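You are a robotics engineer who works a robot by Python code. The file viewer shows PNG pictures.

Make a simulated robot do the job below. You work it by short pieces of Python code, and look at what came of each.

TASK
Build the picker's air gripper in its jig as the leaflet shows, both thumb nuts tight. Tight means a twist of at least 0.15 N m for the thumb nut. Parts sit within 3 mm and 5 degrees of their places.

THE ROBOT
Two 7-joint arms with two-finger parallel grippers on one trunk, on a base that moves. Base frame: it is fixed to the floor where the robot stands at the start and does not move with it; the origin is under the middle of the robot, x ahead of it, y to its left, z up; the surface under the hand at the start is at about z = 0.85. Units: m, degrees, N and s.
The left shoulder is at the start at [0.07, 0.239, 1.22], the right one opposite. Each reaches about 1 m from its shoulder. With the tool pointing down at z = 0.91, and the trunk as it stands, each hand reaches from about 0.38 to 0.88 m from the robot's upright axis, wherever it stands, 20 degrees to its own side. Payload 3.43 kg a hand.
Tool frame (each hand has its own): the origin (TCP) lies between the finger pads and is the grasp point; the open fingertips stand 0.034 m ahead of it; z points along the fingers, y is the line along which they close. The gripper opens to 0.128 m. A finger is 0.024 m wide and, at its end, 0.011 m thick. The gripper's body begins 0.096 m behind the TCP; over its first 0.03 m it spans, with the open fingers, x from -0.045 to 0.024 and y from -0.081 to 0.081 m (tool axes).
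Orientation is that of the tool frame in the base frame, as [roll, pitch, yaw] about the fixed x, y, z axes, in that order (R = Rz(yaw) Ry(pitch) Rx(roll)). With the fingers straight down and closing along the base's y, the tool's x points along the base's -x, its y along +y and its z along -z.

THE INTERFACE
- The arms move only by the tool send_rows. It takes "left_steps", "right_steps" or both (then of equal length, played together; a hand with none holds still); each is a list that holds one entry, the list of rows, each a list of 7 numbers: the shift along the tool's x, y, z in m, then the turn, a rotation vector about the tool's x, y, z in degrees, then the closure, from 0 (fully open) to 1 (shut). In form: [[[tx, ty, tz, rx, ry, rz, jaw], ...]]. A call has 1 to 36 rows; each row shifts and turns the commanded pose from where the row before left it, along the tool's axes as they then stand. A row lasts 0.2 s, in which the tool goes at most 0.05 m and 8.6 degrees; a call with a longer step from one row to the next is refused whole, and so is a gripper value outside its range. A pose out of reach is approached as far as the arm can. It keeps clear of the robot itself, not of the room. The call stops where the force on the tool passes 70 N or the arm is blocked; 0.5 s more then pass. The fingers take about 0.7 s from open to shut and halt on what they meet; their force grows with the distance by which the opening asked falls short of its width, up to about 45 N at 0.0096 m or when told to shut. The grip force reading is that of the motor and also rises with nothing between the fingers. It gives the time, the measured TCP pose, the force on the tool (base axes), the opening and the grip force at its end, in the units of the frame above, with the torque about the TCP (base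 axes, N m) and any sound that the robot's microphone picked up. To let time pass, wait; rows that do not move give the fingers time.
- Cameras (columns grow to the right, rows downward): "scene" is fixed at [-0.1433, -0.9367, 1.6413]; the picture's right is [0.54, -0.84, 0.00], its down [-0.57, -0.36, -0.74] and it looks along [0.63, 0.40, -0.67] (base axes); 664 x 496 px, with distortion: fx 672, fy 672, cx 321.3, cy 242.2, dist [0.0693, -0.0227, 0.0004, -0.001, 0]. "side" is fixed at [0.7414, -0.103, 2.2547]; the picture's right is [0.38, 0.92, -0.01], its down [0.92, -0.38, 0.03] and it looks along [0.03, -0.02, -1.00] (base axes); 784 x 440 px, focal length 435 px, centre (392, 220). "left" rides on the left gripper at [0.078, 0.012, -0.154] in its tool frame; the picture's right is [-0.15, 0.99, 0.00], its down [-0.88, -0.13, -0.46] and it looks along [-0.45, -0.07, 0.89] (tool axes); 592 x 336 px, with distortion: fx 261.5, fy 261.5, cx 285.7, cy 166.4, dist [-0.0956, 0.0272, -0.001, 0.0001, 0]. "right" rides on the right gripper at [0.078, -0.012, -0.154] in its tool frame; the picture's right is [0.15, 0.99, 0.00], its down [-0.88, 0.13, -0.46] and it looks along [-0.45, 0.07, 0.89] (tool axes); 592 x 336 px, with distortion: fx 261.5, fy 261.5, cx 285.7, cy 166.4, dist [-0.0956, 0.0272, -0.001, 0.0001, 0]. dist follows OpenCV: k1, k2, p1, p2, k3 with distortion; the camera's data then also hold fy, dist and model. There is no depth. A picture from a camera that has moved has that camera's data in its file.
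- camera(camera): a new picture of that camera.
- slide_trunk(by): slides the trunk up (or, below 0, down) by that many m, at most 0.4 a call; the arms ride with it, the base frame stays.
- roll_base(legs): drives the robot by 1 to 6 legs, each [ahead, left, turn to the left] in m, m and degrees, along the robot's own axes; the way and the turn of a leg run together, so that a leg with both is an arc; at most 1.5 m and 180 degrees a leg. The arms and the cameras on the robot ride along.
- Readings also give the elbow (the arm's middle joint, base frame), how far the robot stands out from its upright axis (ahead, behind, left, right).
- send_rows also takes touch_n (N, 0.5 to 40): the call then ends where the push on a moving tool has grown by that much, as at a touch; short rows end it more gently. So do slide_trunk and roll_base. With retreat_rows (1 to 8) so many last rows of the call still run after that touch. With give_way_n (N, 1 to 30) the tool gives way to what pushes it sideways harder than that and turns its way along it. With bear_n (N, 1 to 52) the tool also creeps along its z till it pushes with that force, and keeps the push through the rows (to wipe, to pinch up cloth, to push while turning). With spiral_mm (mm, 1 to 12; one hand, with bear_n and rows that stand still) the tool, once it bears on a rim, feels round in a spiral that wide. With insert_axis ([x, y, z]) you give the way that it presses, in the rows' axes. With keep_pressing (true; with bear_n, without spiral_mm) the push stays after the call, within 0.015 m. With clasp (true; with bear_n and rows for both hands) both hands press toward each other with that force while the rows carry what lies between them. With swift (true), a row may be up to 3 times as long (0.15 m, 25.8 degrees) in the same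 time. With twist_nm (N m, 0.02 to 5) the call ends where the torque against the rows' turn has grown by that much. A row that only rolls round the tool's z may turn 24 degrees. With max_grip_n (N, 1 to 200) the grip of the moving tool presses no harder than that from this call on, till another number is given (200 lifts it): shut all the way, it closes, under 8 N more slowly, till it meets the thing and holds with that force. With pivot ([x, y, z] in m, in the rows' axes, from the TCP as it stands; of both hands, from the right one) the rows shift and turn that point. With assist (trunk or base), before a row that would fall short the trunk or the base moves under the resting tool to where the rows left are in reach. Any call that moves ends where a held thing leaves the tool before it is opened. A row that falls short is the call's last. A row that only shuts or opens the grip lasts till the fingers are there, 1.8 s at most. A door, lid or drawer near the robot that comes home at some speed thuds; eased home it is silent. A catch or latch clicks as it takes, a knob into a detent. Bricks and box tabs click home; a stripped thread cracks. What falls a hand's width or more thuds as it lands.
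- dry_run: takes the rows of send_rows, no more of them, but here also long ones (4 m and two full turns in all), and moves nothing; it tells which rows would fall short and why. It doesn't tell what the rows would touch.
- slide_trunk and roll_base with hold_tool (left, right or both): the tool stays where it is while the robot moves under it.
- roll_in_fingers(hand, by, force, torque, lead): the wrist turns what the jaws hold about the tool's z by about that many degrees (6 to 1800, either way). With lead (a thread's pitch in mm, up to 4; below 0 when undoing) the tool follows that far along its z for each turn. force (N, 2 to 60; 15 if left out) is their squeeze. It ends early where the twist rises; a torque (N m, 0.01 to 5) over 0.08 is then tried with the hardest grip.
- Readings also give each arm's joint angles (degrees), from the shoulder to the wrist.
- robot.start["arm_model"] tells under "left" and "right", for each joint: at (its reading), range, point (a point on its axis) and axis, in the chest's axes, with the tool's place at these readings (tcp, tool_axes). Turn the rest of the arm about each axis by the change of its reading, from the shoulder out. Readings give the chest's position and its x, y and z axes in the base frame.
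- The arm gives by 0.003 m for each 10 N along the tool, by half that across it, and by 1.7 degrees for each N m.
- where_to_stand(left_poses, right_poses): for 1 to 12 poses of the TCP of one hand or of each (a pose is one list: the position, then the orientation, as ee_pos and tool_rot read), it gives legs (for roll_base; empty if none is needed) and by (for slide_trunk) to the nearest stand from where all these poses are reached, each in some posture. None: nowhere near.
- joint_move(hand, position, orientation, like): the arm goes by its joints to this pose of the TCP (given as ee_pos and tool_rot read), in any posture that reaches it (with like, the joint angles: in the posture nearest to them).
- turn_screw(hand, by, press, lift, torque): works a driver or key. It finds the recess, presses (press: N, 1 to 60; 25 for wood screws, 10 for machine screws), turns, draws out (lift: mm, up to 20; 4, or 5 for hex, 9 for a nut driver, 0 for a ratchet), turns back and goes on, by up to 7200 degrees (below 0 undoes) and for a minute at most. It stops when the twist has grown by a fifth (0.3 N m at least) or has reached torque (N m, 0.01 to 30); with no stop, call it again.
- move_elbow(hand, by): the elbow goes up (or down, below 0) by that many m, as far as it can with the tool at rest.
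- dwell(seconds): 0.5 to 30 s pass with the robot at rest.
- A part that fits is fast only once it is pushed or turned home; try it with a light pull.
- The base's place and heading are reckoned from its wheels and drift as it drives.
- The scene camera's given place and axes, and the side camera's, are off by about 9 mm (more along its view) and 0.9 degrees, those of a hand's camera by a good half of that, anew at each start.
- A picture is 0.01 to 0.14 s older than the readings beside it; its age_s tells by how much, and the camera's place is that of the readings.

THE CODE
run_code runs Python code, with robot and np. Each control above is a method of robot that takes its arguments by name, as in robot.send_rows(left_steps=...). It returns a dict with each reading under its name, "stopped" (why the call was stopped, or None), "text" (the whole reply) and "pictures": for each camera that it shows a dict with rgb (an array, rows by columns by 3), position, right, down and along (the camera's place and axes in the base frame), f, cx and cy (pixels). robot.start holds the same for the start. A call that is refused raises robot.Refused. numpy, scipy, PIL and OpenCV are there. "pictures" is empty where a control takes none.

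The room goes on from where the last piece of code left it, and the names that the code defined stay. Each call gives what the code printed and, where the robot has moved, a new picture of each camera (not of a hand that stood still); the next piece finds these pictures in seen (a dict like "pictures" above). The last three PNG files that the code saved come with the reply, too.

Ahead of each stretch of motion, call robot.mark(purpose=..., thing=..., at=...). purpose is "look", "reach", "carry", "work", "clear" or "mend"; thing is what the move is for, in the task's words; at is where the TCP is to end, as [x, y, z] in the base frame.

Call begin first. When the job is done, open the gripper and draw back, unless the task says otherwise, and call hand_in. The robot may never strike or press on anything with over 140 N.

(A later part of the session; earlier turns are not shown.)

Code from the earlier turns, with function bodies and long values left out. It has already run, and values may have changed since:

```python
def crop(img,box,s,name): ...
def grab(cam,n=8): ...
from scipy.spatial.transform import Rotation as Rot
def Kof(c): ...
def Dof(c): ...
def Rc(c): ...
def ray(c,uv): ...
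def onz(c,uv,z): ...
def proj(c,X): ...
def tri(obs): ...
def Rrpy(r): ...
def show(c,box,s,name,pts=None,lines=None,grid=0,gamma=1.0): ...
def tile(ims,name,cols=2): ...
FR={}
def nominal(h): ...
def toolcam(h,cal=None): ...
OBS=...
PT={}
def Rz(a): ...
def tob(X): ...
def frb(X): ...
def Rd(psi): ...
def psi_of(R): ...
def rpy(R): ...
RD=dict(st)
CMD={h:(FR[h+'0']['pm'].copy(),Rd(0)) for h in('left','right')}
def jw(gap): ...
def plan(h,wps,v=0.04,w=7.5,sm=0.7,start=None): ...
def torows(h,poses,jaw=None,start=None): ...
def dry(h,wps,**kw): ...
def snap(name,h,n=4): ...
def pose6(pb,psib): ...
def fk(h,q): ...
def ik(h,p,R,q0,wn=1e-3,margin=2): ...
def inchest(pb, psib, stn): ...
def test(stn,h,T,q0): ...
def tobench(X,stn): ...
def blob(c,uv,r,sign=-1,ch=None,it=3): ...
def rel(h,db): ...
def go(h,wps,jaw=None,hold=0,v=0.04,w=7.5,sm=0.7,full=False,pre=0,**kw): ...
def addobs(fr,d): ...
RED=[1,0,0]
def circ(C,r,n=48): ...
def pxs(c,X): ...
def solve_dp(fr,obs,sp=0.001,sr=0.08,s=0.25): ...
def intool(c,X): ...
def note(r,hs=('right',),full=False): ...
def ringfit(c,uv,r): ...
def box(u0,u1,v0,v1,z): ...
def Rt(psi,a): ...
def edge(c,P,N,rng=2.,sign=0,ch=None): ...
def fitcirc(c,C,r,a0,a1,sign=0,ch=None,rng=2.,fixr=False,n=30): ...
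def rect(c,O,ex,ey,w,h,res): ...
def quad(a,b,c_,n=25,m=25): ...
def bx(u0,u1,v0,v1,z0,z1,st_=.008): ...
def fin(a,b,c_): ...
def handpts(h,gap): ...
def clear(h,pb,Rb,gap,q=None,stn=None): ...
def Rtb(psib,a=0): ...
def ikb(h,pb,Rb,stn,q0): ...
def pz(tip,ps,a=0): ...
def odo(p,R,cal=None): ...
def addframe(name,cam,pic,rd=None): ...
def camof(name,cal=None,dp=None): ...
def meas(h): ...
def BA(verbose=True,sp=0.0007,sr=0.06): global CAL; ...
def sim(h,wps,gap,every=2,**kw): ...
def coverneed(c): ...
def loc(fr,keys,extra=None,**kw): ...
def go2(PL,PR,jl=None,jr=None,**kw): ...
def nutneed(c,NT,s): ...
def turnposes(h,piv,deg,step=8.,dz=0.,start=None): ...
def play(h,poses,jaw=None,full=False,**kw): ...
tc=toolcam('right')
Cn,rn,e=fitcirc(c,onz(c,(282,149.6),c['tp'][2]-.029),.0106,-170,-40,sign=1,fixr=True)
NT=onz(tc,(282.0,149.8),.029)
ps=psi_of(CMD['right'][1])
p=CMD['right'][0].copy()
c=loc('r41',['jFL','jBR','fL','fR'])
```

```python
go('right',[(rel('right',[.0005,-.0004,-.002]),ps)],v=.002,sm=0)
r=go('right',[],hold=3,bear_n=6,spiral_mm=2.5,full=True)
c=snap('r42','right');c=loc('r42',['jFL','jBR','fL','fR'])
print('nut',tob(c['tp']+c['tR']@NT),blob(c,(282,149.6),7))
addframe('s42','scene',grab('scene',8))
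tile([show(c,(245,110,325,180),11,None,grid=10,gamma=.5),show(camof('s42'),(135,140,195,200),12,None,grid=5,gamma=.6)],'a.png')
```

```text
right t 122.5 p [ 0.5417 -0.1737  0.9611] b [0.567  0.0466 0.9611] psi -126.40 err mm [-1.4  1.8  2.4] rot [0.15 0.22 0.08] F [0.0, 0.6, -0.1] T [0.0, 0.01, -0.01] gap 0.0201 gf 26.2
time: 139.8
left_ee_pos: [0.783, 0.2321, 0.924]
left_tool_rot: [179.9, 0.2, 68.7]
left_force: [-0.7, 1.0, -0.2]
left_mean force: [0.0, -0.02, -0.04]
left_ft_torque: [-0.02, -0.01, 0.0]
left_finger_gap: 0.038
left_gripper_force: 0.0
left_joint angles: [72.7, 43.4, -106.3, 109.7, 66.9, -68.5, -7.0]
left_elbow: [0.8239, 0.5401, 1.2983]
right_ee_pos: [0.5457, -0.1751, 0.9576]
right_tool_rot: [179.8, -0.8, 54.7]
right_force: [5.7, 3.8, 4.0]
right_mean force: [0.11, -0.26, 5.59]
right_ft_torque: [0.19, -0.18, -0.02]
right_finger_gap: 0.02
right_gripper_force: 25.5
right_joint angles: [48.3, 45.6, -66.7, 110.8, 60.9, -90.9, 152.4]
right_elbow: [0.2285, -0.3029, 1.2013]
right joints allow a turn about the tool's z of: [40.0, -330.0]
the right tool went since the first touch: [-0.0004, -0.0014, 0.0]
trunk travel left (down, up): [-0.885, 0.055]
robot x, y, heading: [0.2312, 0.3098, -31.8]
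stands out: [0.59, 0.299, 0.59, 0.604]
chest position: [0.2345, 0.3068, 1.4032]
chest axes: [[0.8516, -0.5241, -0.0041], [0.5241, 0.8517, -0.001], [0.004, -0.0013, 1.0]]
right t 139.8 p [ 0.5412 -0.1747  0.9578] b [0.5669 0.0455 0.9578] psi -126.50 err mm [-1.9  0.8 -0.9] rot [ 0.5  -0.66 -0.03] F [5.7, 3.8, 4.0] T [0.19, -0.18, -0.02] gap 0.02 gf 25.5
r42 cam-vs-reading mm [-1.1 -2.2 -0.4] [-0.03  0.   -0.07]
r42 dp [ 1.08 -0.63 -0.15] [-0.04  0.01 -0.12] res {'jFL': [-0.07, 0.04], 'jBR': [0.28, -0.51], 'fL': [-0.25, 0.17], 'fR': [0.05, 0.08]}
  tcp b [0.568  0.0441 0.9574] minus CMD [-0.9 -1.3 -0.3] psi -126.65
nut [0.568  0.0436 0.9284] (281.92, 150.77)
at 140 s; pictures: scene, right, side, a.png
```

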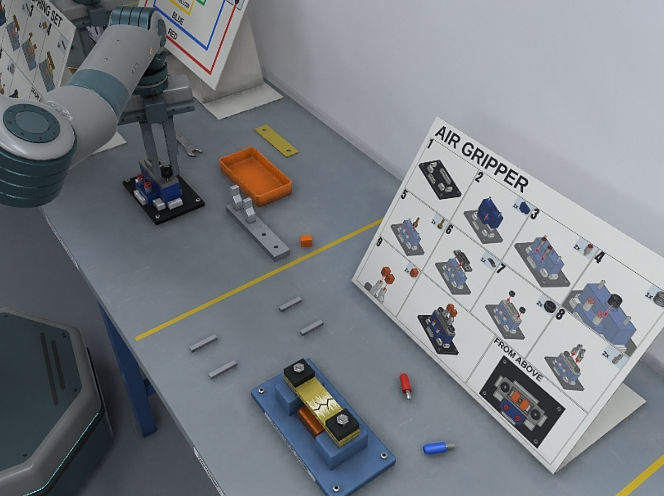

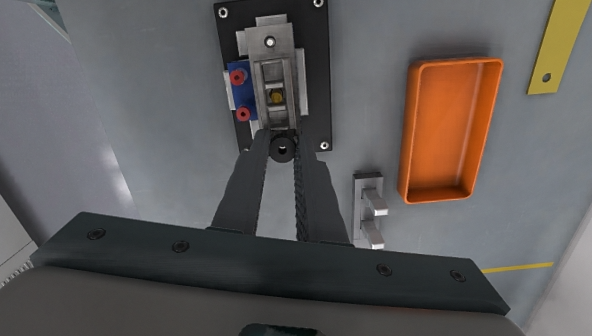

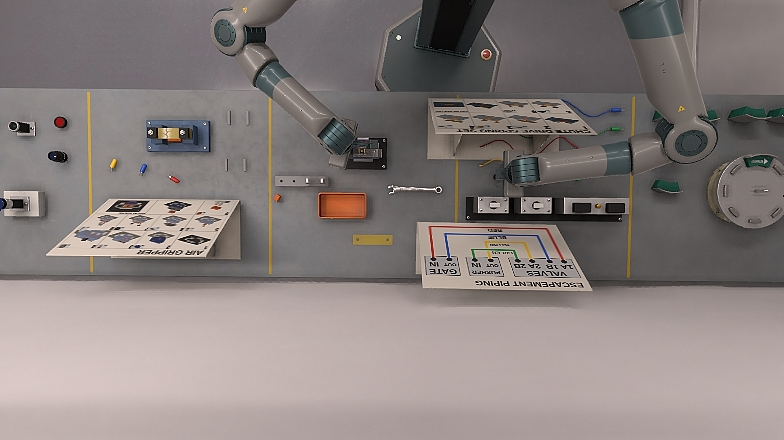

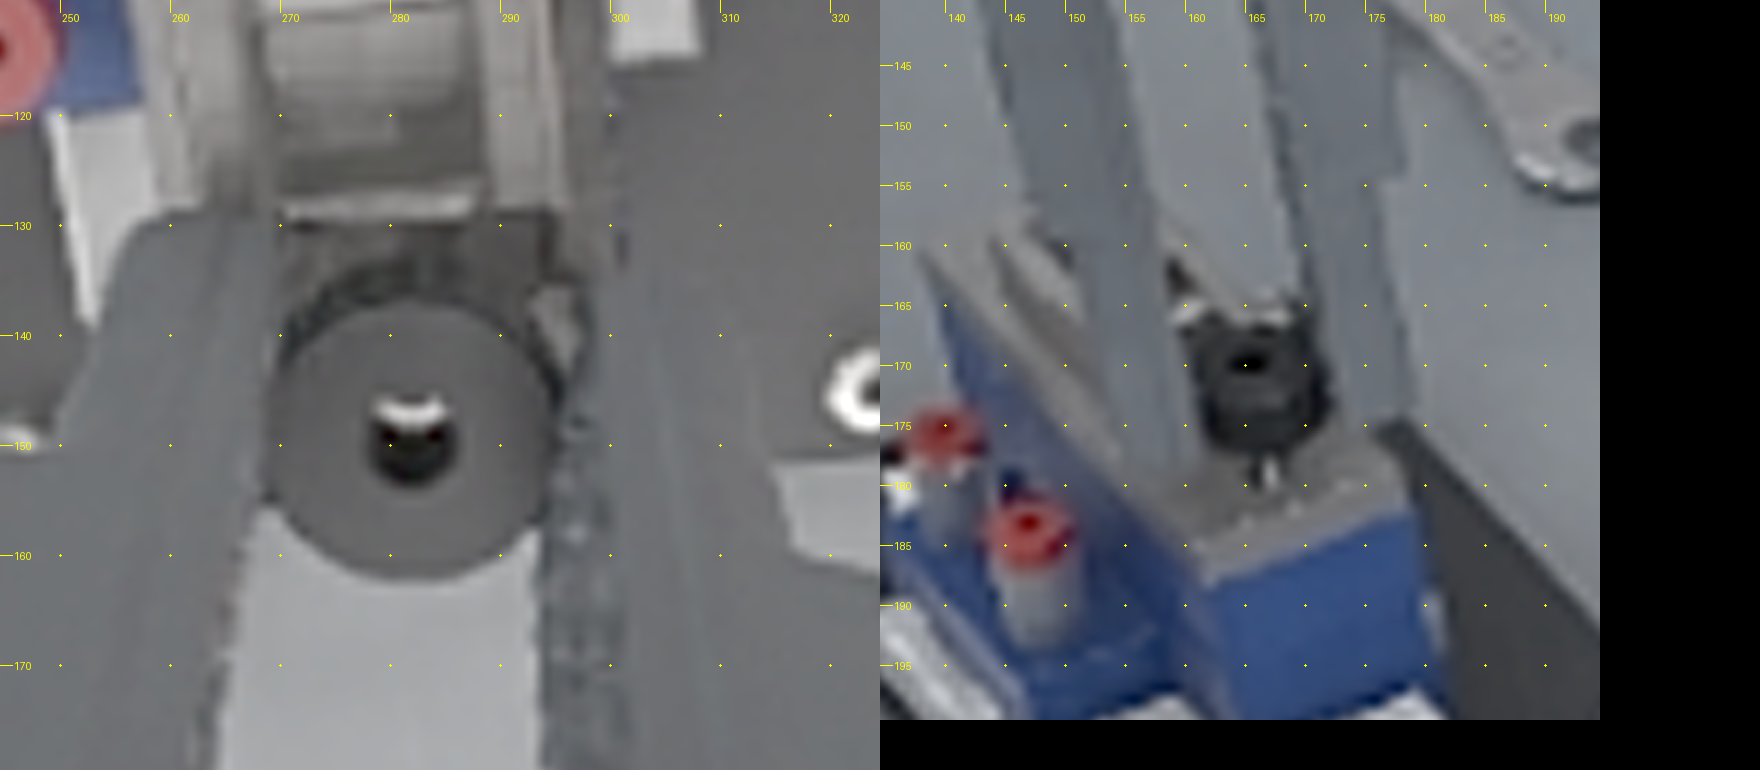

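```python
m,Rm=meas('right')
sh=np.array([5.7,3.8,0]);sh=sh/np.linalg.norm(sh)*.0022
go('right',[(CMD['right'][0]+sh+[0,0,.0008],ps)],sm=0,hold=3)
print(RD.get('right_mean force'))
c=snap('r43','right');c=loc('r43',['jFL','jBR','fL','fR']);print('nut',tob(c['tp']+c['tR']@NT),blob(c,(282,149.6),7))
show(c,(245,110,325,180),11,'a.png',grid=10,gamma=.5)
```

```text
right t 140.7 p [ 0.5412 -0.1746  0.9578] b [0.5668 0.0456 0.9578] psi -126.50 err mm [-3.7 -0.3 -0.8] rot [ 0.5  -0.66 -0.03] F [4.2, 0.9, 3.4] T [0.16, -0.16, -0.05] gap 0.02 gf 25.9
[4.17, 1.89, 3.89]
r43 cam-vs-reading mm [-1.1 -2.2 -0.4] [-0.1   0.08 -0.02]
r43 dp [ 0.91 -0.58 -0.1 ] [-0.01  0.01 -0.05] res {'jFL': [0.02, 0.07], 'jBR': [0.23, -0.16], 'fL': [-0.24, 0.12], 'fR': [-0.01, -0.07]}
  tcp b [0.5678 0.0442 0.9575] minus CMD [-2.4 -3.1 -1.1] psi -126.57
nut [0.5677 0.0436 0.9285] (281.92, 150.83)
at 141 s; pictures: scene, side, a.png
```

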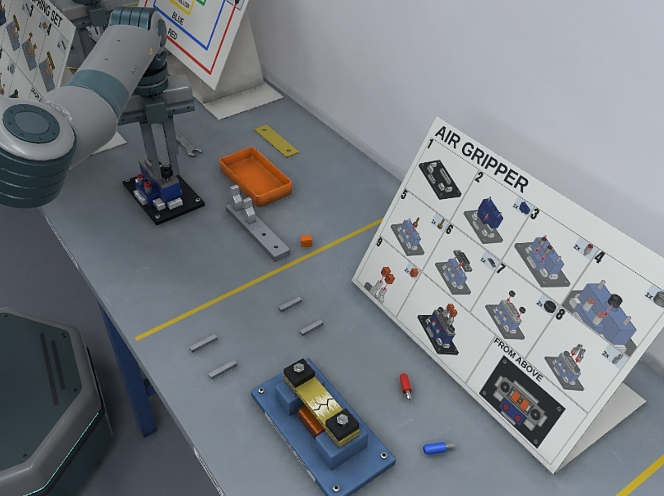

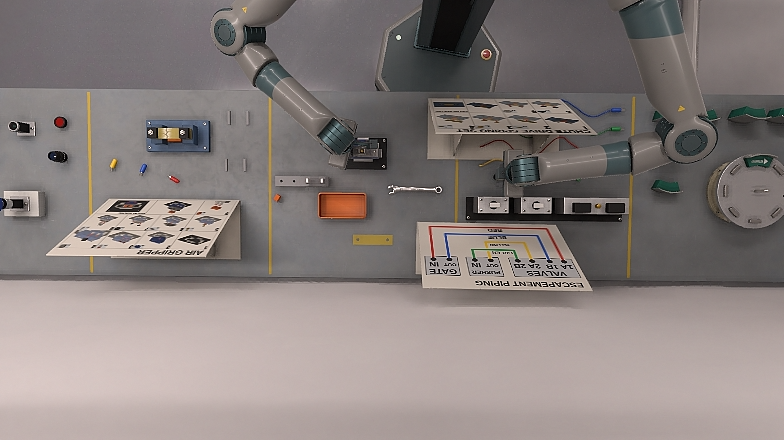

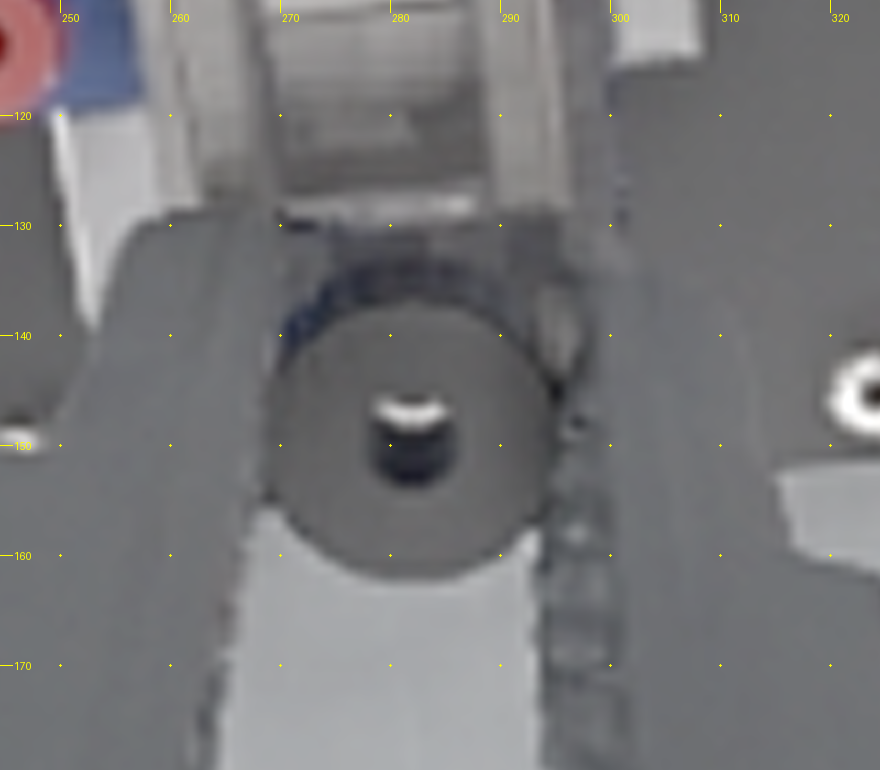

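```python
ims=[]
for fr in('r34','r36','r38','r39','r41','r43'):
    c=camof(fr);L=[proj(tc,circ(NT,.0106)),proj(tc,circ(NT+[0,0,.0102],.0106))[18:31]*0+proj(tc,circ(NT+[0,0,.0102],.0106))[np.r_[42:48,0:7]]]
    im=show(c,(262,126,302,168),14,None,gamma=.45,lines=L);ims.append(im)
    g=c['rgb'].astype(float).mean(2);print(fr,np.round(g[129:142,281:284].mean(1)).astype(int),np.round(g[158:166,281:284].mean(1)).astype(int))
tile(ims,'a.png',3)
```

```text
r34 [74 70 68 54 28 22 25 30 34 16 16 16 16] [16 16 16 15 32 69 66 65]
r36 [60 65 61 51 32 28 28 29 27  9 10 10  9] [ 12  12  12  11  44 104 103 102]
r38 [38 39 38 33 29 30 29 28 25  9 11 10  9] [12 12 11 11 25 32 28 47]
r39 [43 50 32 27 18 16 17 13 30 34 35 33 34] [ 42  43  43  38  50 113 113 113]
r41 [51 83 56 23 20 23 23 16 34 38 38 36 37] [ 46  48  47  42  55 121 122 120]
r43 [77 45 24 25 18 13 16 16 26 40 39 37 37] [ 45  45  45  40  54 111 115 113]
at 141 s; pictures: a.png
```

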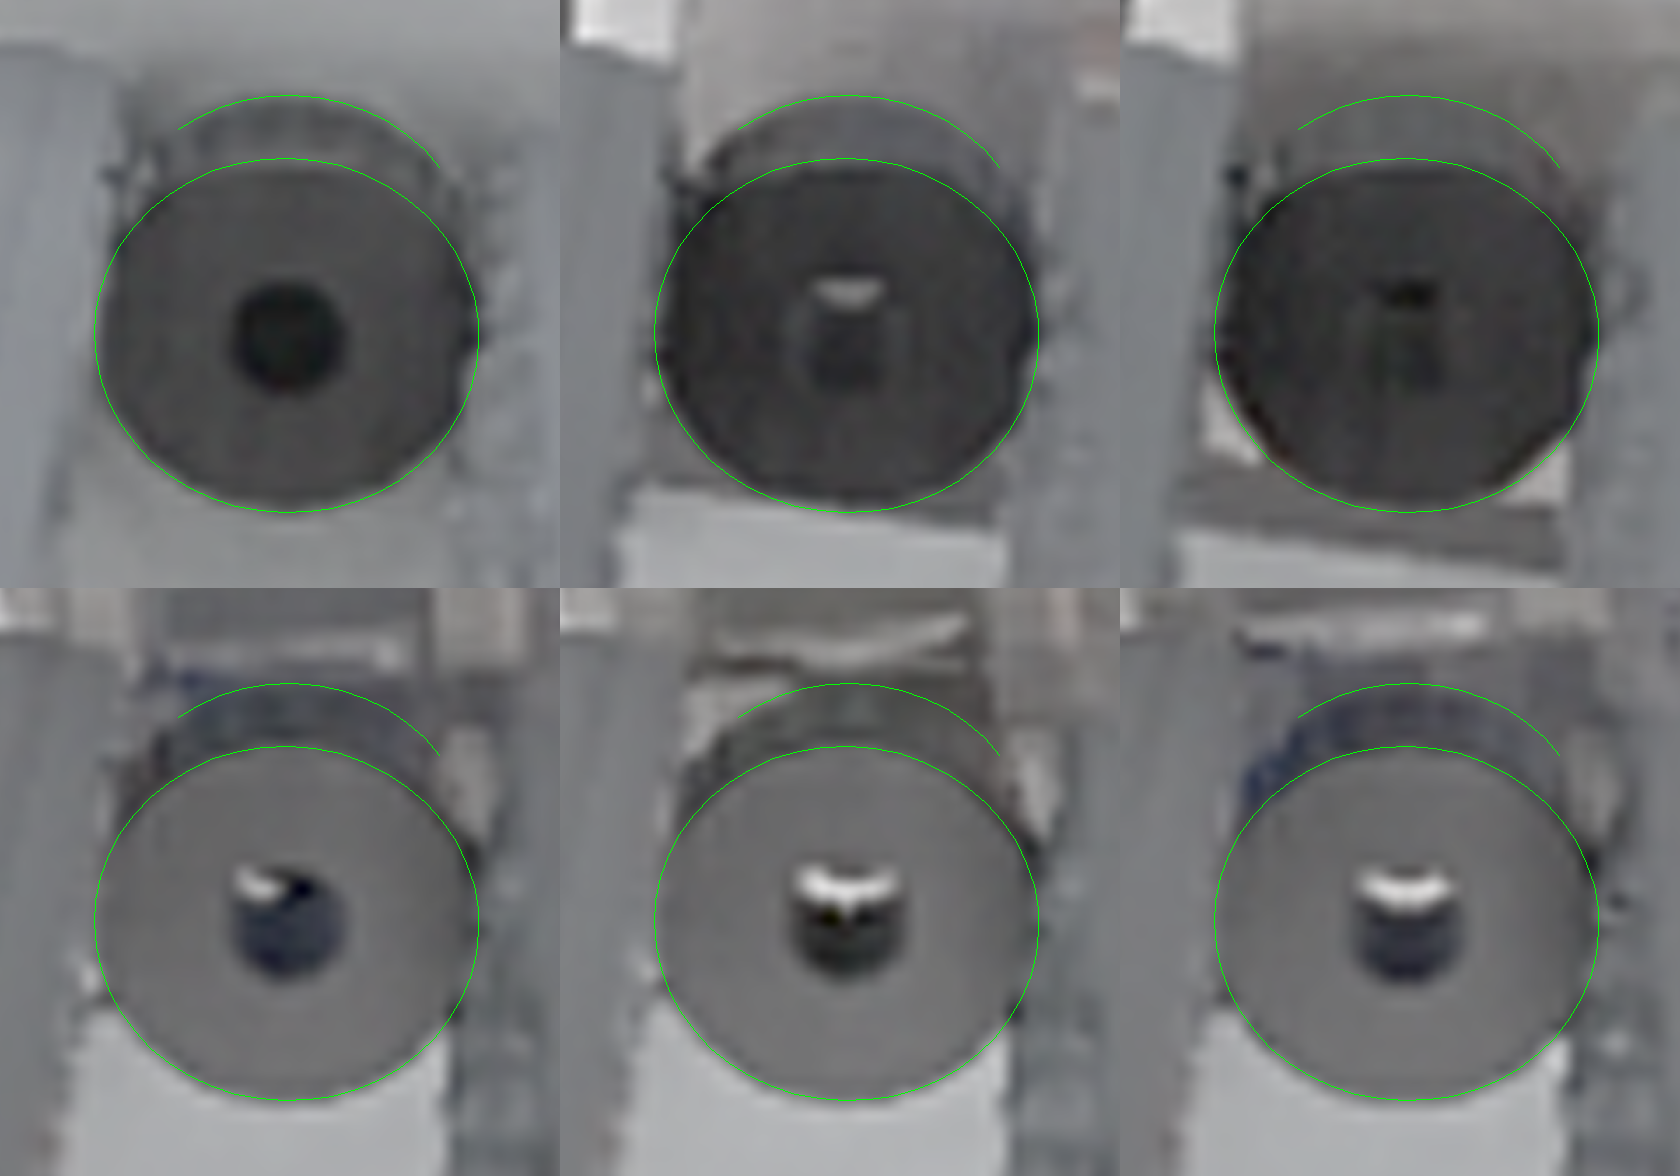

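```python
F=np.array(RD['right_mean force'])*[1,1,0]
go('right',[(CMD['right'][0]+F/np.linalg.norm(F)*.0035,ps)],v=.002,sm=0,hold=3)
print(RD.get('right_mean force'))
c=snap('r44','right');c=loc('r44',['jFL','jBR','fL','fR']);print('nut',tob(c['tp']+c['tR']@NT),np.degrees(Rot.from_matrix(c['tR']@Rd(ps).T).as_rotvec()))
show(c,(262,126,302,168),14,'a.png',gamma=.5)
```

```text
right t 141.8 p [ 0.5416 -0.1744  0.9578] b [0.5671 0.0459 0.9578] psi -126.50 err mm [-6.5 -1.5 -0.8] rot [ 0.11 -0.   -0.02] F [-1.3, -1.3, 6.2] T [0.07, 0.08, 0.07] gap 0.02 gf 26.1
[-1.96, -0.48, 5.78]
r44 cam-vs-reading mm [-0.3 -3.3  0.8] [0.1  0.03 0.2 ]
r44 dp [ 0.67  0.03 -0.78] [-0.01  0.01 -0.07] res {'jFL': [0.01, -0.01], 'jBR': [0.31, -0.17], 'fL': [-0.31, 0.23], 'fR': [0.03, -0.05]}
  tcp b [0.5682 0.0447 0.9574] minus CMD [-4.4 -5.2 -1.2] psi -126.47
nut [0.5679 0.0438 0.9284] [0.1525 0.026  0.008 ]
at 142 s; pictures: scene, side, a.png
```

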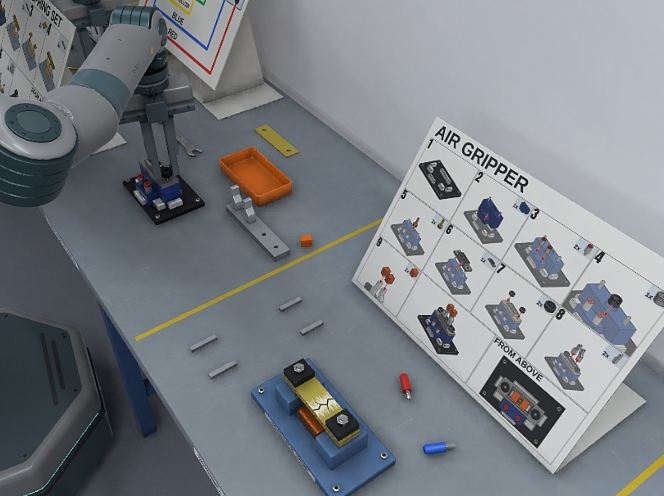

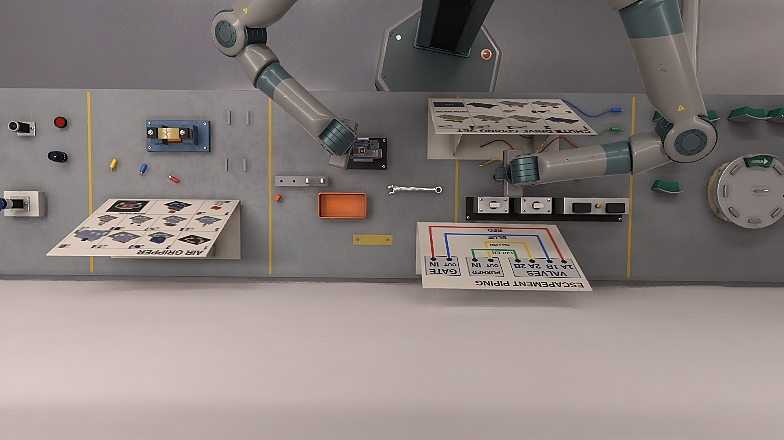

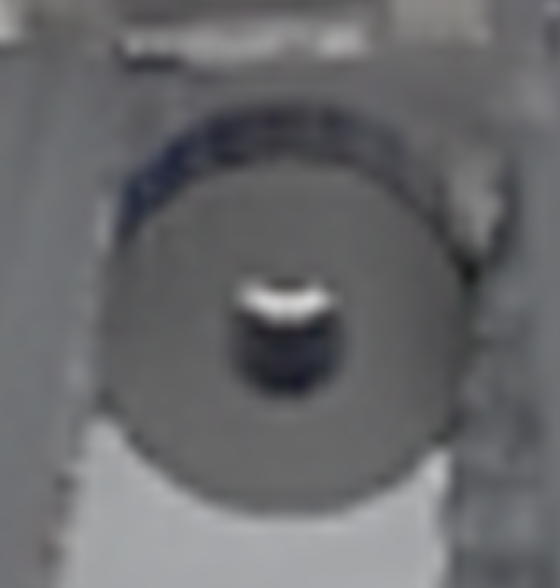

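```python
F=np.array(RD['right_mean force'])*[1,1,0]
go('right',[(CMD['right'][0]+F/np.linalg.norm(F)*.0009+[0,0,.0048],ps)],v=.0016,sm=0,hold=3)
print(RD.get('right_mean force'))
c=snap('r45','right');c=loc('r45',['jFL','jBR','fL','fR']);print('nut',tob(c['tp']+c['tR']@NT))
show(c,(262,126,302,168),14,'a.png',gamma=.5)
```

```text
right t 143.1 p [ 0.542  -0.1769  0.9612] b [0.5685 0.0438 0.9612] psi -126.50 err mm [-5.2 -3.8 -2.2] rot [ 0.13 -0.14 -0.02] F [-1.2, 0.0, -1.1] T [0.0, -0.02, -0.01] gap 0.02 gf 26.3
[-0.32, 0.02, -0.28]
r45 cam-vs-reading mm [ 0.2 -0.9 -0.5] [ 0.   -0.02  0.  ]
r45 dp [0.38 1.27 0.07] [ 0.    0.01 -0.06] res {'jFL': [0.02, 0.07], 'jBR': [0.21, -0.17], 'fL': [-0.26, 0.19], 'fR': [0.08, -0.07]}
  tcp b [0.5686 0.0447 0.961 ] minus CMD [-3.2 -4.6 -2.4] psi -126.56
nut [0.5684 0.0439 0.932 ]
at 143 s; pictures: scene, right, side, a.png
```

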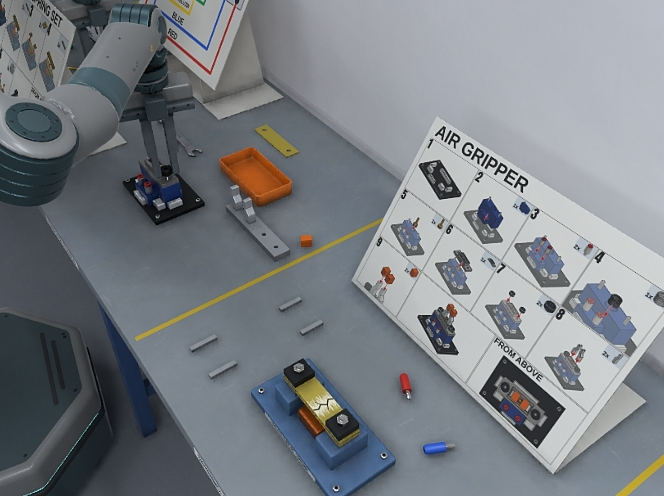

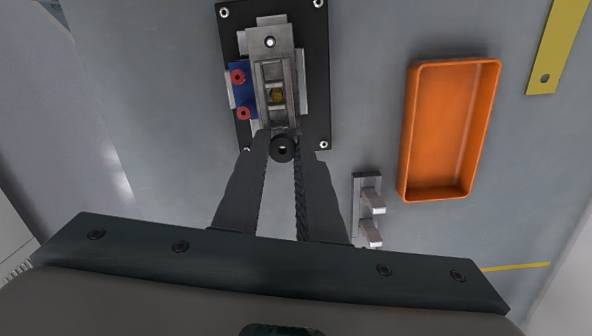

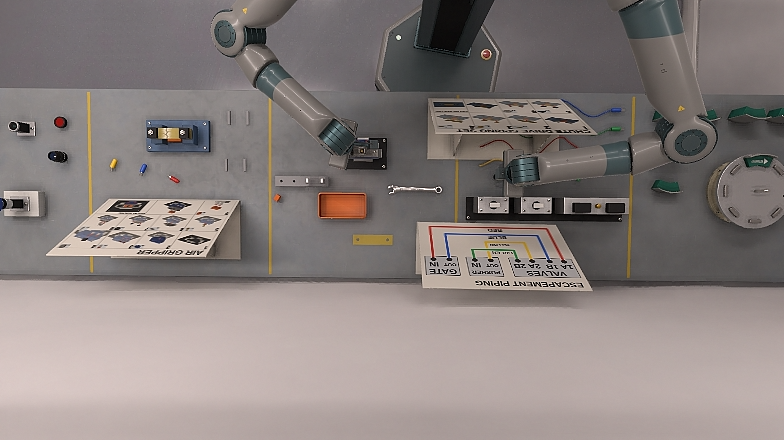

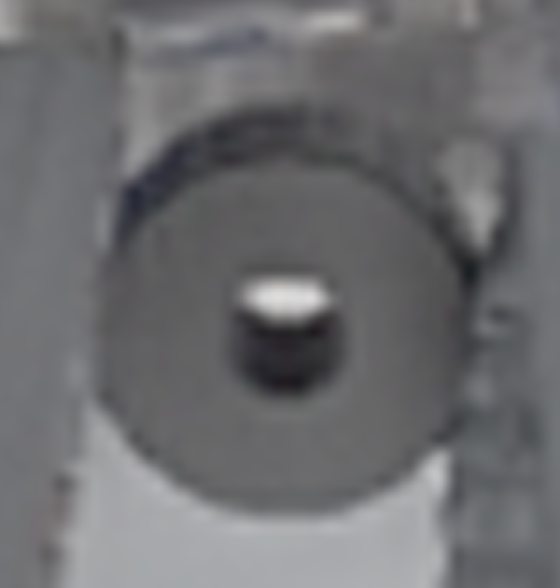

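```python
CMD['right']=(c['tp'].copy(),Rd(ps))
def roll(h,deg,step=22.,jaw=None,dz=0.,ease=True):
    n=int(np.ceil(abs(deg)/step))+(1 if ease and abs(deg)>60 else 0);w=np.ones(n)
    if ease and abs(deg)>60: w[0]=w[-1]=.5
    w=w/w.sum();p,R=CMD[h];return [(p+[0,0,dz*s],Rz(-deg*s)@R) for s in np.cumsum(w)]
r=play('right',roll('right',-284))
print(RD['right_joint angles'])
c=snap('r46','right');c=loc('r46',['jBL','jBR']);print('nut',tob(c['tp']+c['tR']@NT))
show(c,(160,40,420,220),6,'a.png',grid=10,gamma=.6,pts=proj(c,[PT[k] for k in ['pt','stR','stL','jFR','jFL','jBR','jBL','fR','fL']]))
```

```text
right t 146.5 p [ 0.5418 -0.1769  0.9609] b [0.5683 0.0437 0.9609] psi 157.80 err mm [-0.7 -0.8 -0.1] rot [-0.12  0.02  0.28] F [0.5, -0.8, 0.2] T [0.02, 0.0, 0.01] gap 0.02 gf 25.4
[74.8, 46.6, -102.8, 110.8, 70.7, -72.0, -122.0]
r46 cam-vs-reading mm [-0.2  0.2 -0.9] [-0.01 -0.01 -0.02]
r46 dp [0.79 0.25 0.29] [-0.   -0.01 -0.05] res {'jBL': [0.03, 0.21], 'jBR': [0.01, -0.17]}
  tcp b [0.5688 0.0443 0.9607] minus CMD [ 0.2 -0.4 -0.3] psi 157.74
nut [0.5679 0.0442 0.9317]
at 146 s; pictures: scene, right, side, a.png
```

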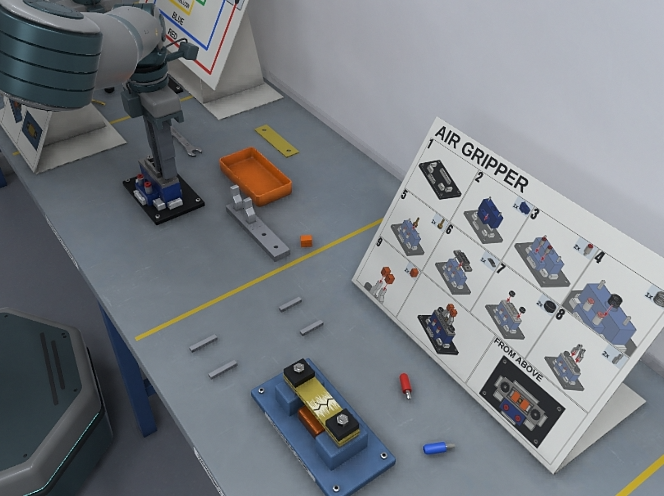

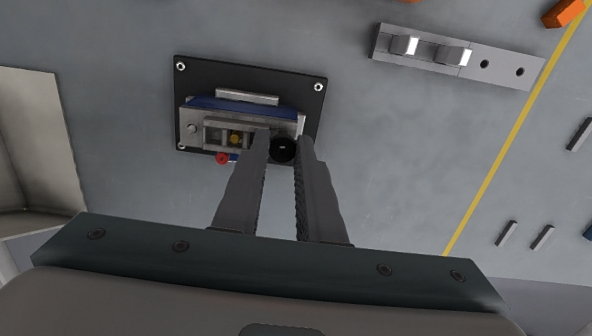

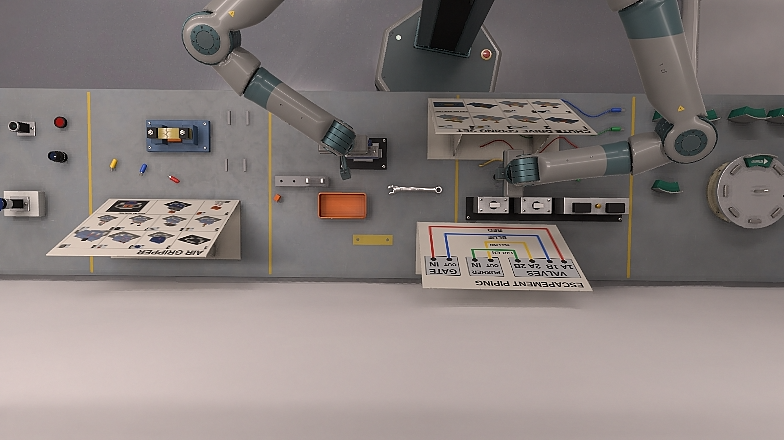

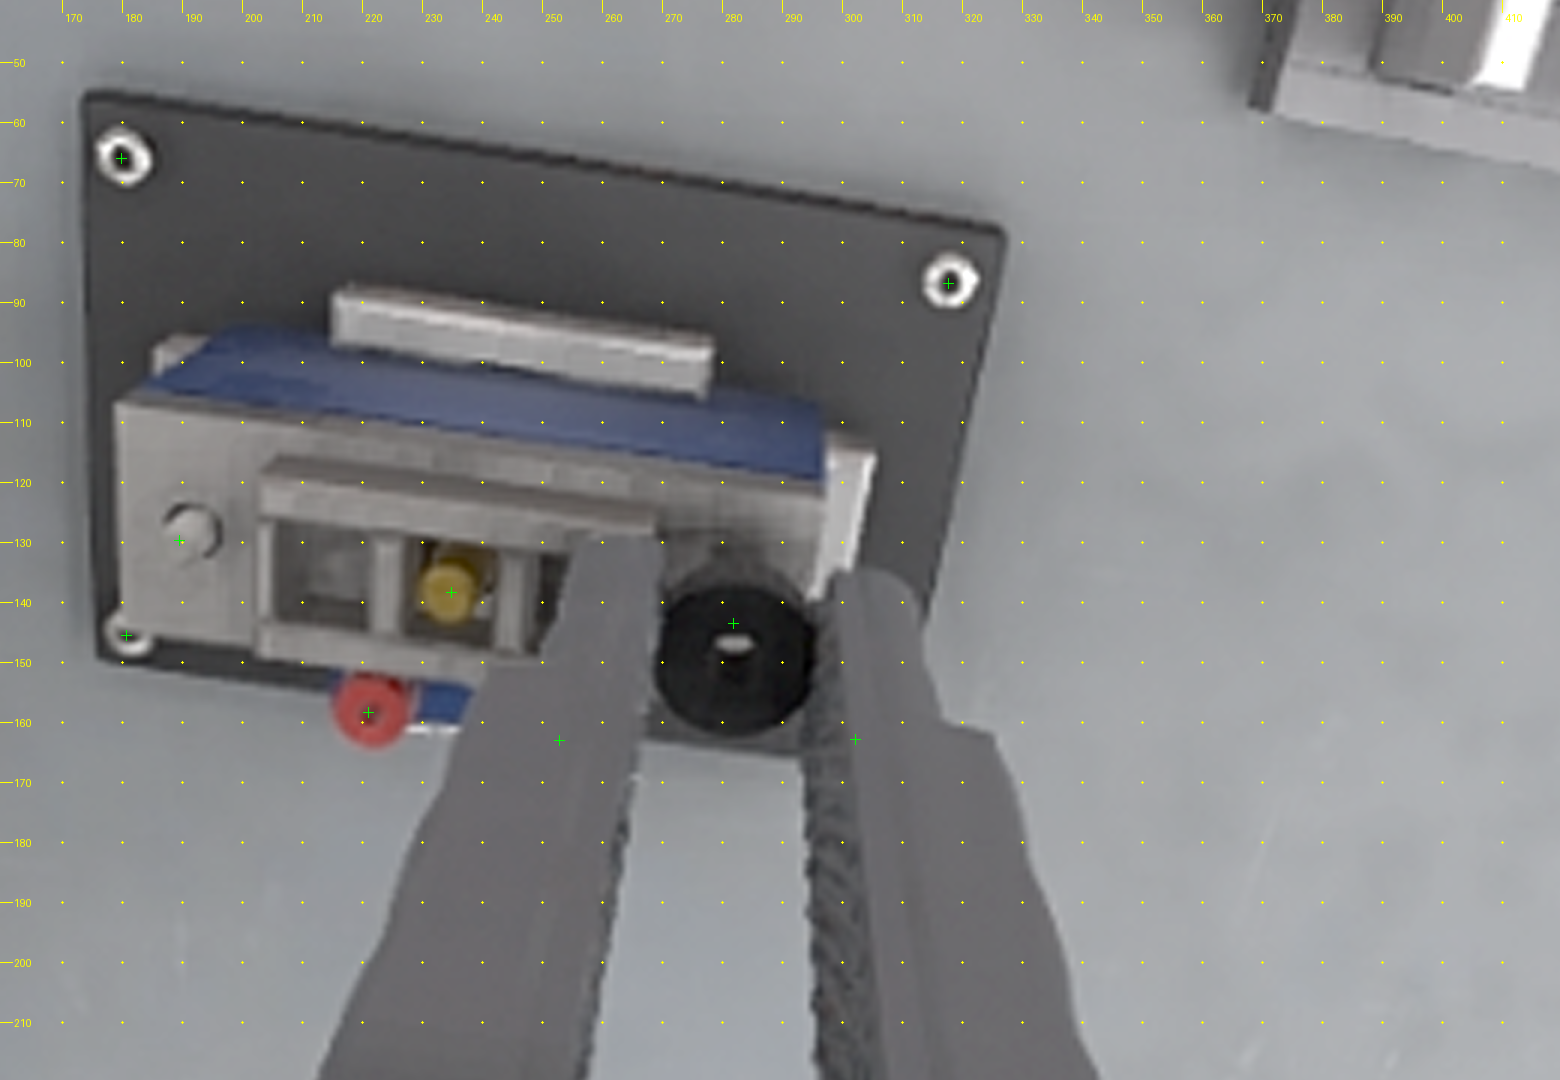

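```python
CMD['right']=(c['tp'].copy(),CMD['right'][1])
R=CMD['right'][1]
go('right',[(rel('right',[0,.0003,-.0035]),R)],v=.002,sm=0)
P=[CMD['right']]*2+roll('right',288,step=14)
rows=torows('right',P)
try:
    r=robot.send_rows(right_steps=[rows],bear_n=6,twist_nm=.15,pivot=[-.0008,0,0])
    p0,R0_=CMD['right'];Rn=P[-1][1];CMD['right']=(p0+R0_@[-.0008,0,0]-Rn@[-.0008,0,0],Rn)
except robot.Refused as e:
    print('refused',e);r=robot.send_rows(right_steps=[rows],bear_n=6,twist_nm=.15);CMD['right']=P[-1]
note(r,full=True)
c=snap('r47','right');c=loc('r47',['jFL','jBR','fL','fR']);print('nut',tob(c['tp']+c['tR']@NT))
addframe('s47','scene',grab('scene',8))
tile([show(c,(245,110,325,180),11,None,grid=10,gamma=.5),show(camof('s47'),(135,140,195,200),12,None,grid=5,gamma=.6)],'a.png')
```

```text
right t 147.2 p [ 0.5421 -0.1754  0.9583] b [0.5679 0.0452 0.9583] psi 157.70 err mm [-0.6  0.9  1.1] rot [-0.16 -0.08  0.18] F [0.5, 0.4, -0.5] T [-0.01, 0.0, -0.02] gap 0.02 gf 25.6
time: 150.0
left_ee_pos: [0.783, 0.2318, 0.9244]
left_tool_rot: [179.9, 0.1, 68.7]
left_force: [-1.0, -0.4, -0.1]
left_ft_torque: [0.01, 0.02, 0.03]
left_finger_gap: 0.038
left_gripper_force: 0.0
left_joint angles: [72.8, 43.4, -106.2, 109.7, 67.0, -68.5, -7.0]
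left_elbow: [0.8229, 0.5383, 1.299]
right_ee_pos: [0.5442, -0.1772, 0.9546]
right_tool_rot: [179.9, -0.3, -119.7]
right_force: [-1.8, -3.8, 2.1]
right_ft_torque: [-0.03, 0.01, -0.04]
right_finger_gap: 0.02
right_gripper_force: 26.2
right_joint angles: [64.1, 47.4, -88.8, 110.5, 66.8, -79.8, -26.8]
right_elbow: [0.2507, -0.3294, 1.2671]
right joints allow a turn about the tool's z of: [220.0, -150.0]
trunk travel left (down, up): [-0.884, 0.056]
robot x, y, heading: [0.2311, 0.3097, -31.8]
stands out: [0.589, 0.299, 0.589, 0.604]
chest position: [0.2335, 0.3044, 1.4039]
chest axes: [[0.8514, -0.5245, -0.0039], [0.5245, 0.8514, 0.0003], [0.0031, -0.0023, 1.0]]
stopped in row 12 (right hand): the torque grew by the amount asked; the commanded pose is now the measured one
right t 150.0 p [ 0.5396 -0.1768  0.9548] b [0.5662 0.043  0.9548] psi 59.10 err mm [-2.8 -1.4 -2.4] rot [  -0.35   -0.32 -170.42] F [-1.8, -3.8, 2.1] T [-0.03, 0.01, -0.04] gap 0.02 gf 26.2
r47 cam-vs-reading mm [-0.4 -0.5 -0.1] [ 0.07 -0.1  -0.01]
r47 dp [-0.02 -0.4   0.63] [ 0.    0.02 -0.09] res {'jFL': [0.25, -0.15], 'jBR': [-0.22, 0.88], 'fL': [-2.03, 0.24], 'fR': [2.42, -12.01]}
  tcp b [0.5662 0.0423 0.9553] minus CMD [-2.  -3.  -1.9] psi 59.00
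nut [0.5663 0.0431 0.9263]
at 150 s; pictures: scene, right, side, a.png
```

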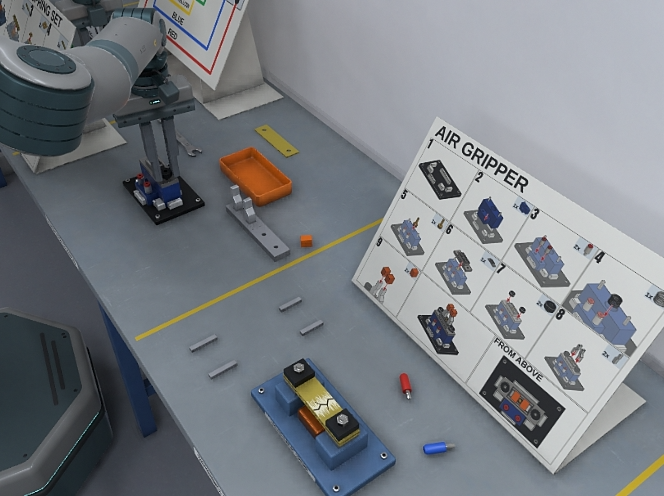

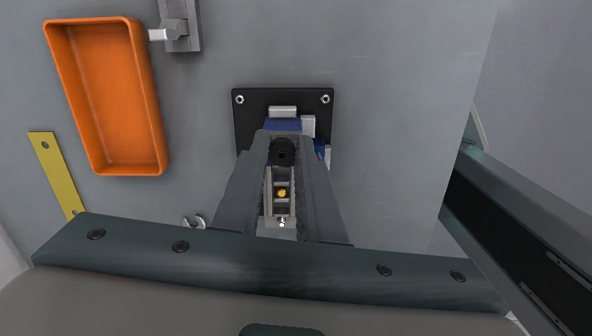

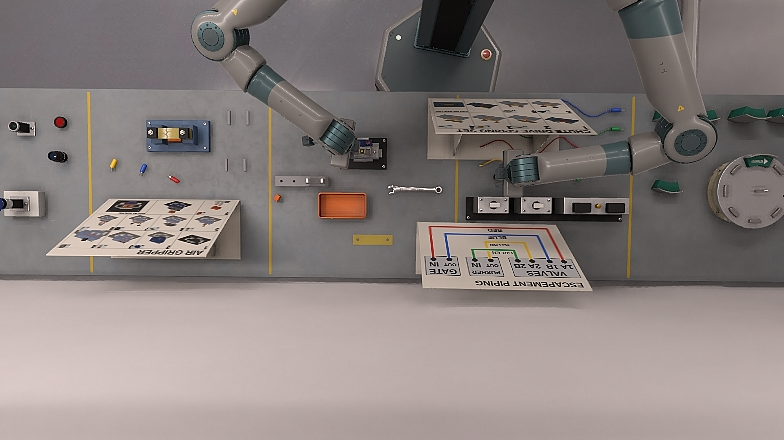

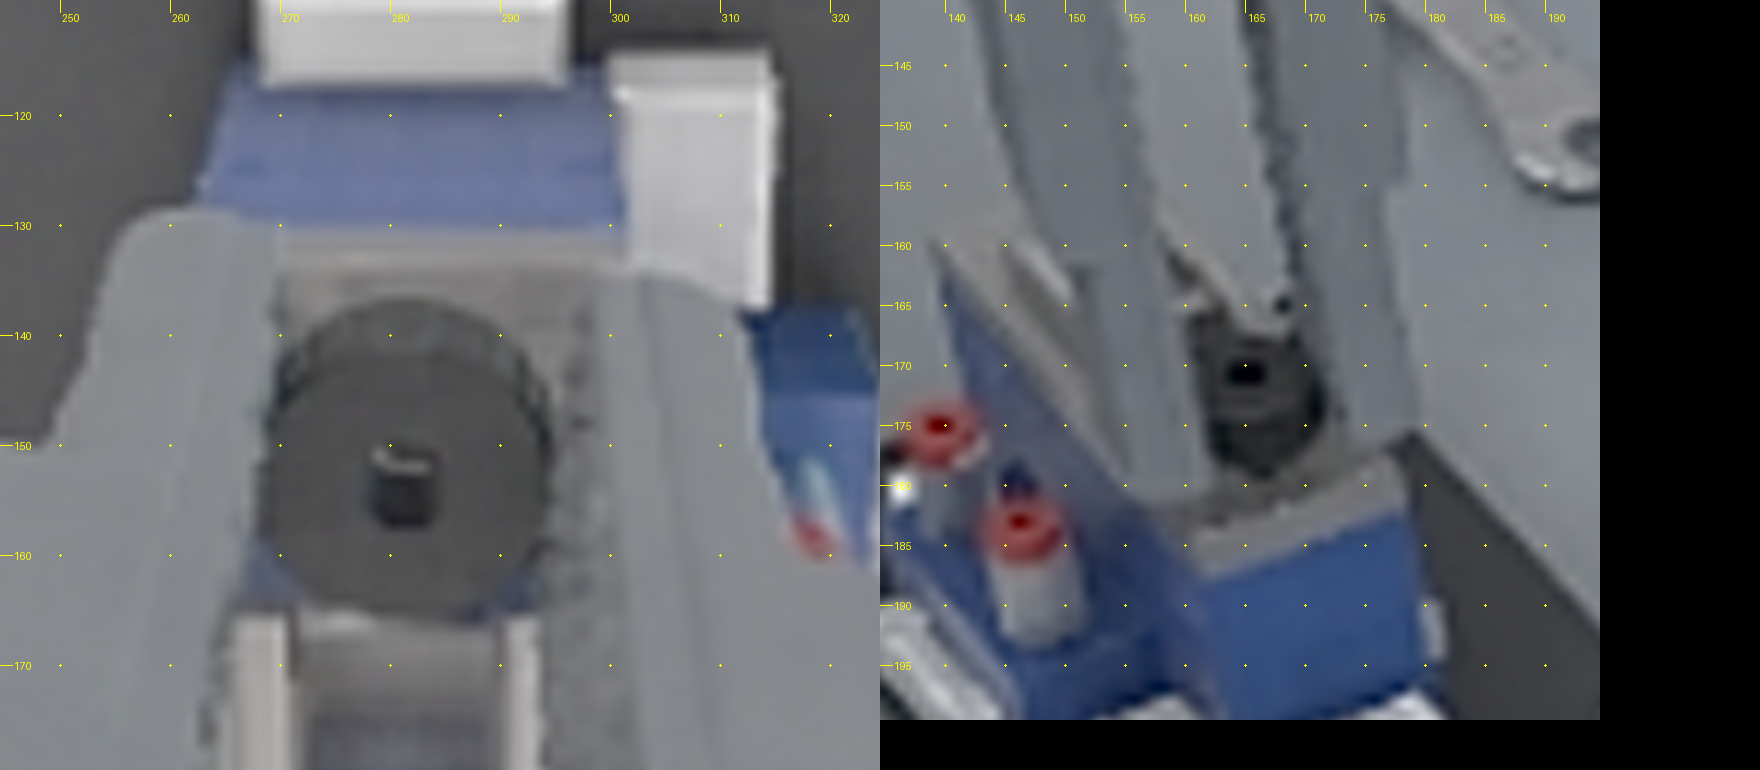

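```python
FR['r47'].pop('dp');c=loc('r47',['jFR','jBR'])
CMD['right']=(c['tp'].copy(),c['tR'].copy())
print(np.degrees(Rot.from_matrix(c['tR']@Rd(psi_of(c['tR'])).T).as_rotvec()))
h47=(281.2,153.7)
for a,b,fr,sfr in(((282.0,149.8),None,'r42','s42'),(h47,None,'r47','s47')):
    s=camof(sfr);b=blob(s,(165.1,170.2),2.6);X,e=tri([(camof(fr),a),(s,b)]);print(fr,b,tob(X),e,'tool',intool(camof(fr),X))
for z in(.926,.9275,.929): print(z,tob(onz(c,h47,z)))
show(c,(215,80,350,235),8,'a.png',grid=10,gamma=.5,pts=proj(c,[PT[k] for k in ['pt','stR','stL','gFR','gBR','gFL','gBL','pFL','pBL','fR']]))
```

```text
r47 dp [-0.13 -0.59 -0.43] [-0.    0.01 -0.05] res {'jFR': [0.06, -0.36], 'jBR': [-0.05, 0.45]}
  tcp b [0.5662 0.0421 0.9543] minus CMD [-2.  -3.3 -3. ] psi 59.04
[-0.1993  0.1762 -0.0001]
r42 (165.33, 169.59) [0.568  0.0445 0.9307] [0.00011154543774610177, 0.00011154543774625025] tool [ 0.     -0.0002  0.0267]
r47 (165.03, 170.6) [0.5669 0.0446 0.9289] [7.76721371584011e-05, 7.767213715842425e-05] tool [-0.0026 -0.0004  0.0254]
0.926 [0.5669 0.0459 0.926 ]
0.9275 [0.5669 0.0452 0.9275]
0.929 [0.5668 0.0446 0.929 ]
at 150 s; pictures: a.png
```

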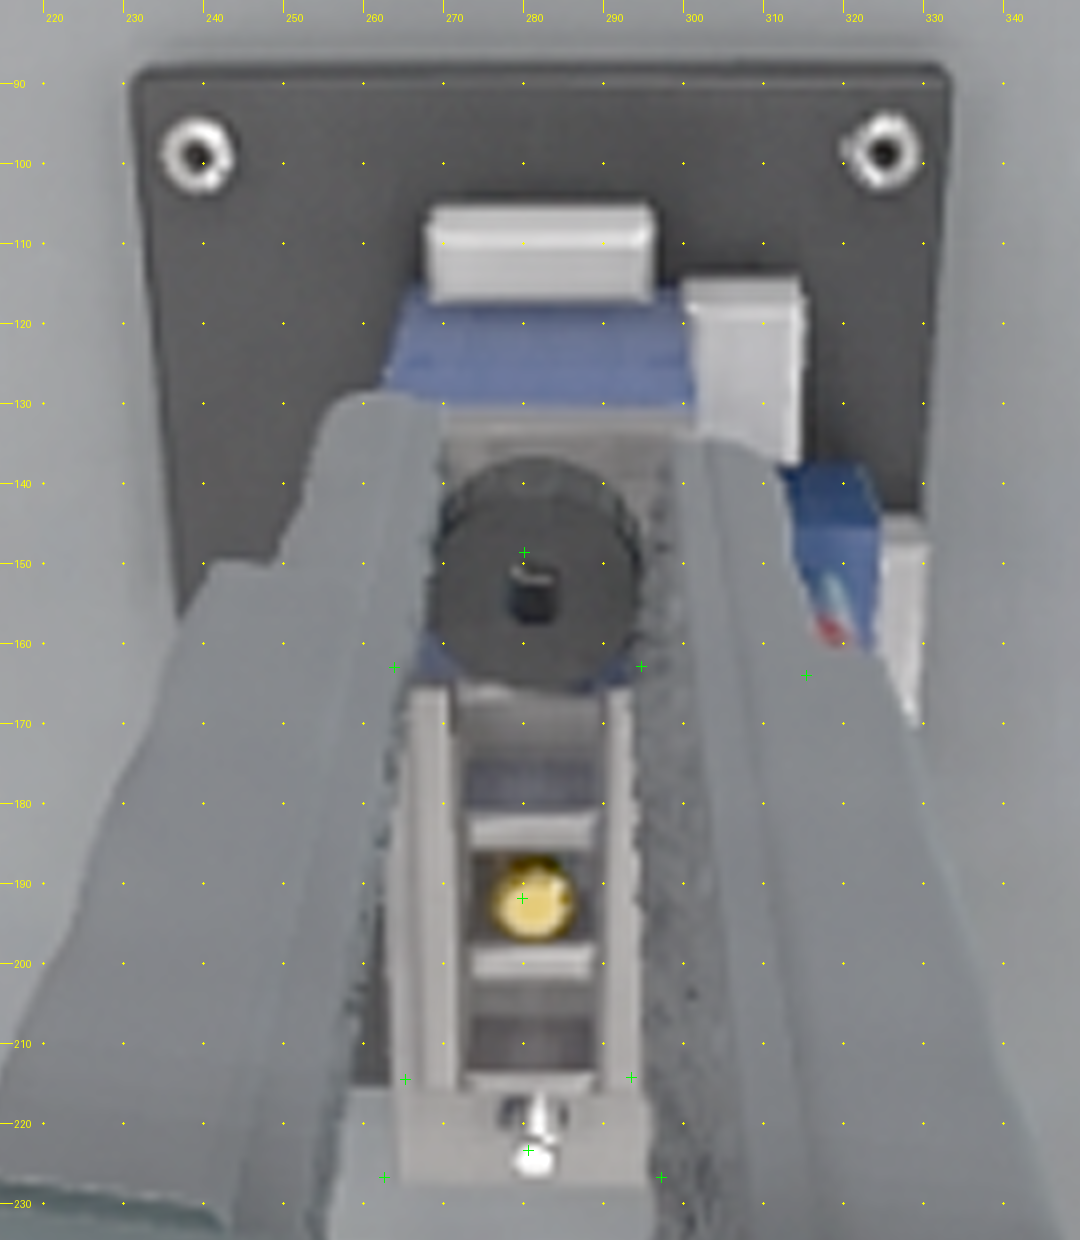

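```python
R=CMD['right'][1]
go('right',[(rel('right',[0,0,.003]),R)],v=.001,sm=0,hold=3)
print(RD.get('right_mean force'))
c=snap('r48','right');c=loc('r48',['jFR','jBR']);addframe('s48','scene',grab('scene',8));s=camof('s48')
def nutpos(fr,sfr,uv0,s0=(165.1,170.4)):
    c=camof(fr);s=camof(sfr);b=blob(s,s0,2.6);X,e=tri([(c,uv0),(s,b)]);print(fr,b,tob(X),np.round(e,4),'tool',intool(c,X));return X
tile([show(c,(245,120,325,200),10,None,grid=5,gamma=.5),show(s,(135,140,195,200),13,None,grid=5,gamma=.6)],'a.png')
print(blob(s,(165.1,170.2),2.6),blob(s,(146.3,183.1),2.4,-1,RED),blob(camof('s47'),(146.3,183.1),2.4,-1,RED),blob(camof('s42'),(146.3,183.1),2.4,-1,RED))
```

```text
right t 151.2 p [ 0.54   -0.1755  0.9563] b [0.566  0.0443 0.9563] psi 59.40 err mm [ 0.7  2.1 -1. ] rot [-0.13 -0.13  0.36] F [0.3, -2.9, -4.5] T [-0.13, 0.01, -0.01] gap 0.02 gf 25.8
[0.19, -2.13, -4.55]
r48 cam-vs-reading mm [-0.2 -1.  -0.7] [ 0.04  0.04 -0.12]
r48 dp [-0.25 -0.91 -0.58] [-0.01  0.01 -0.02] res {'jFR': [0.07, -0.09], 'jBR': [-0.07, 0.15]}
  tcp b [0.5663 0.0429 0.9554] minus CMD [ 0.   0.8 -1.9] psi 59.32
(164.51, 169.89) (148.94, 185.31) (145.9, 179.42) (145.53, 179.72)
at 151 s; pictures: scene, side, a.png
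```

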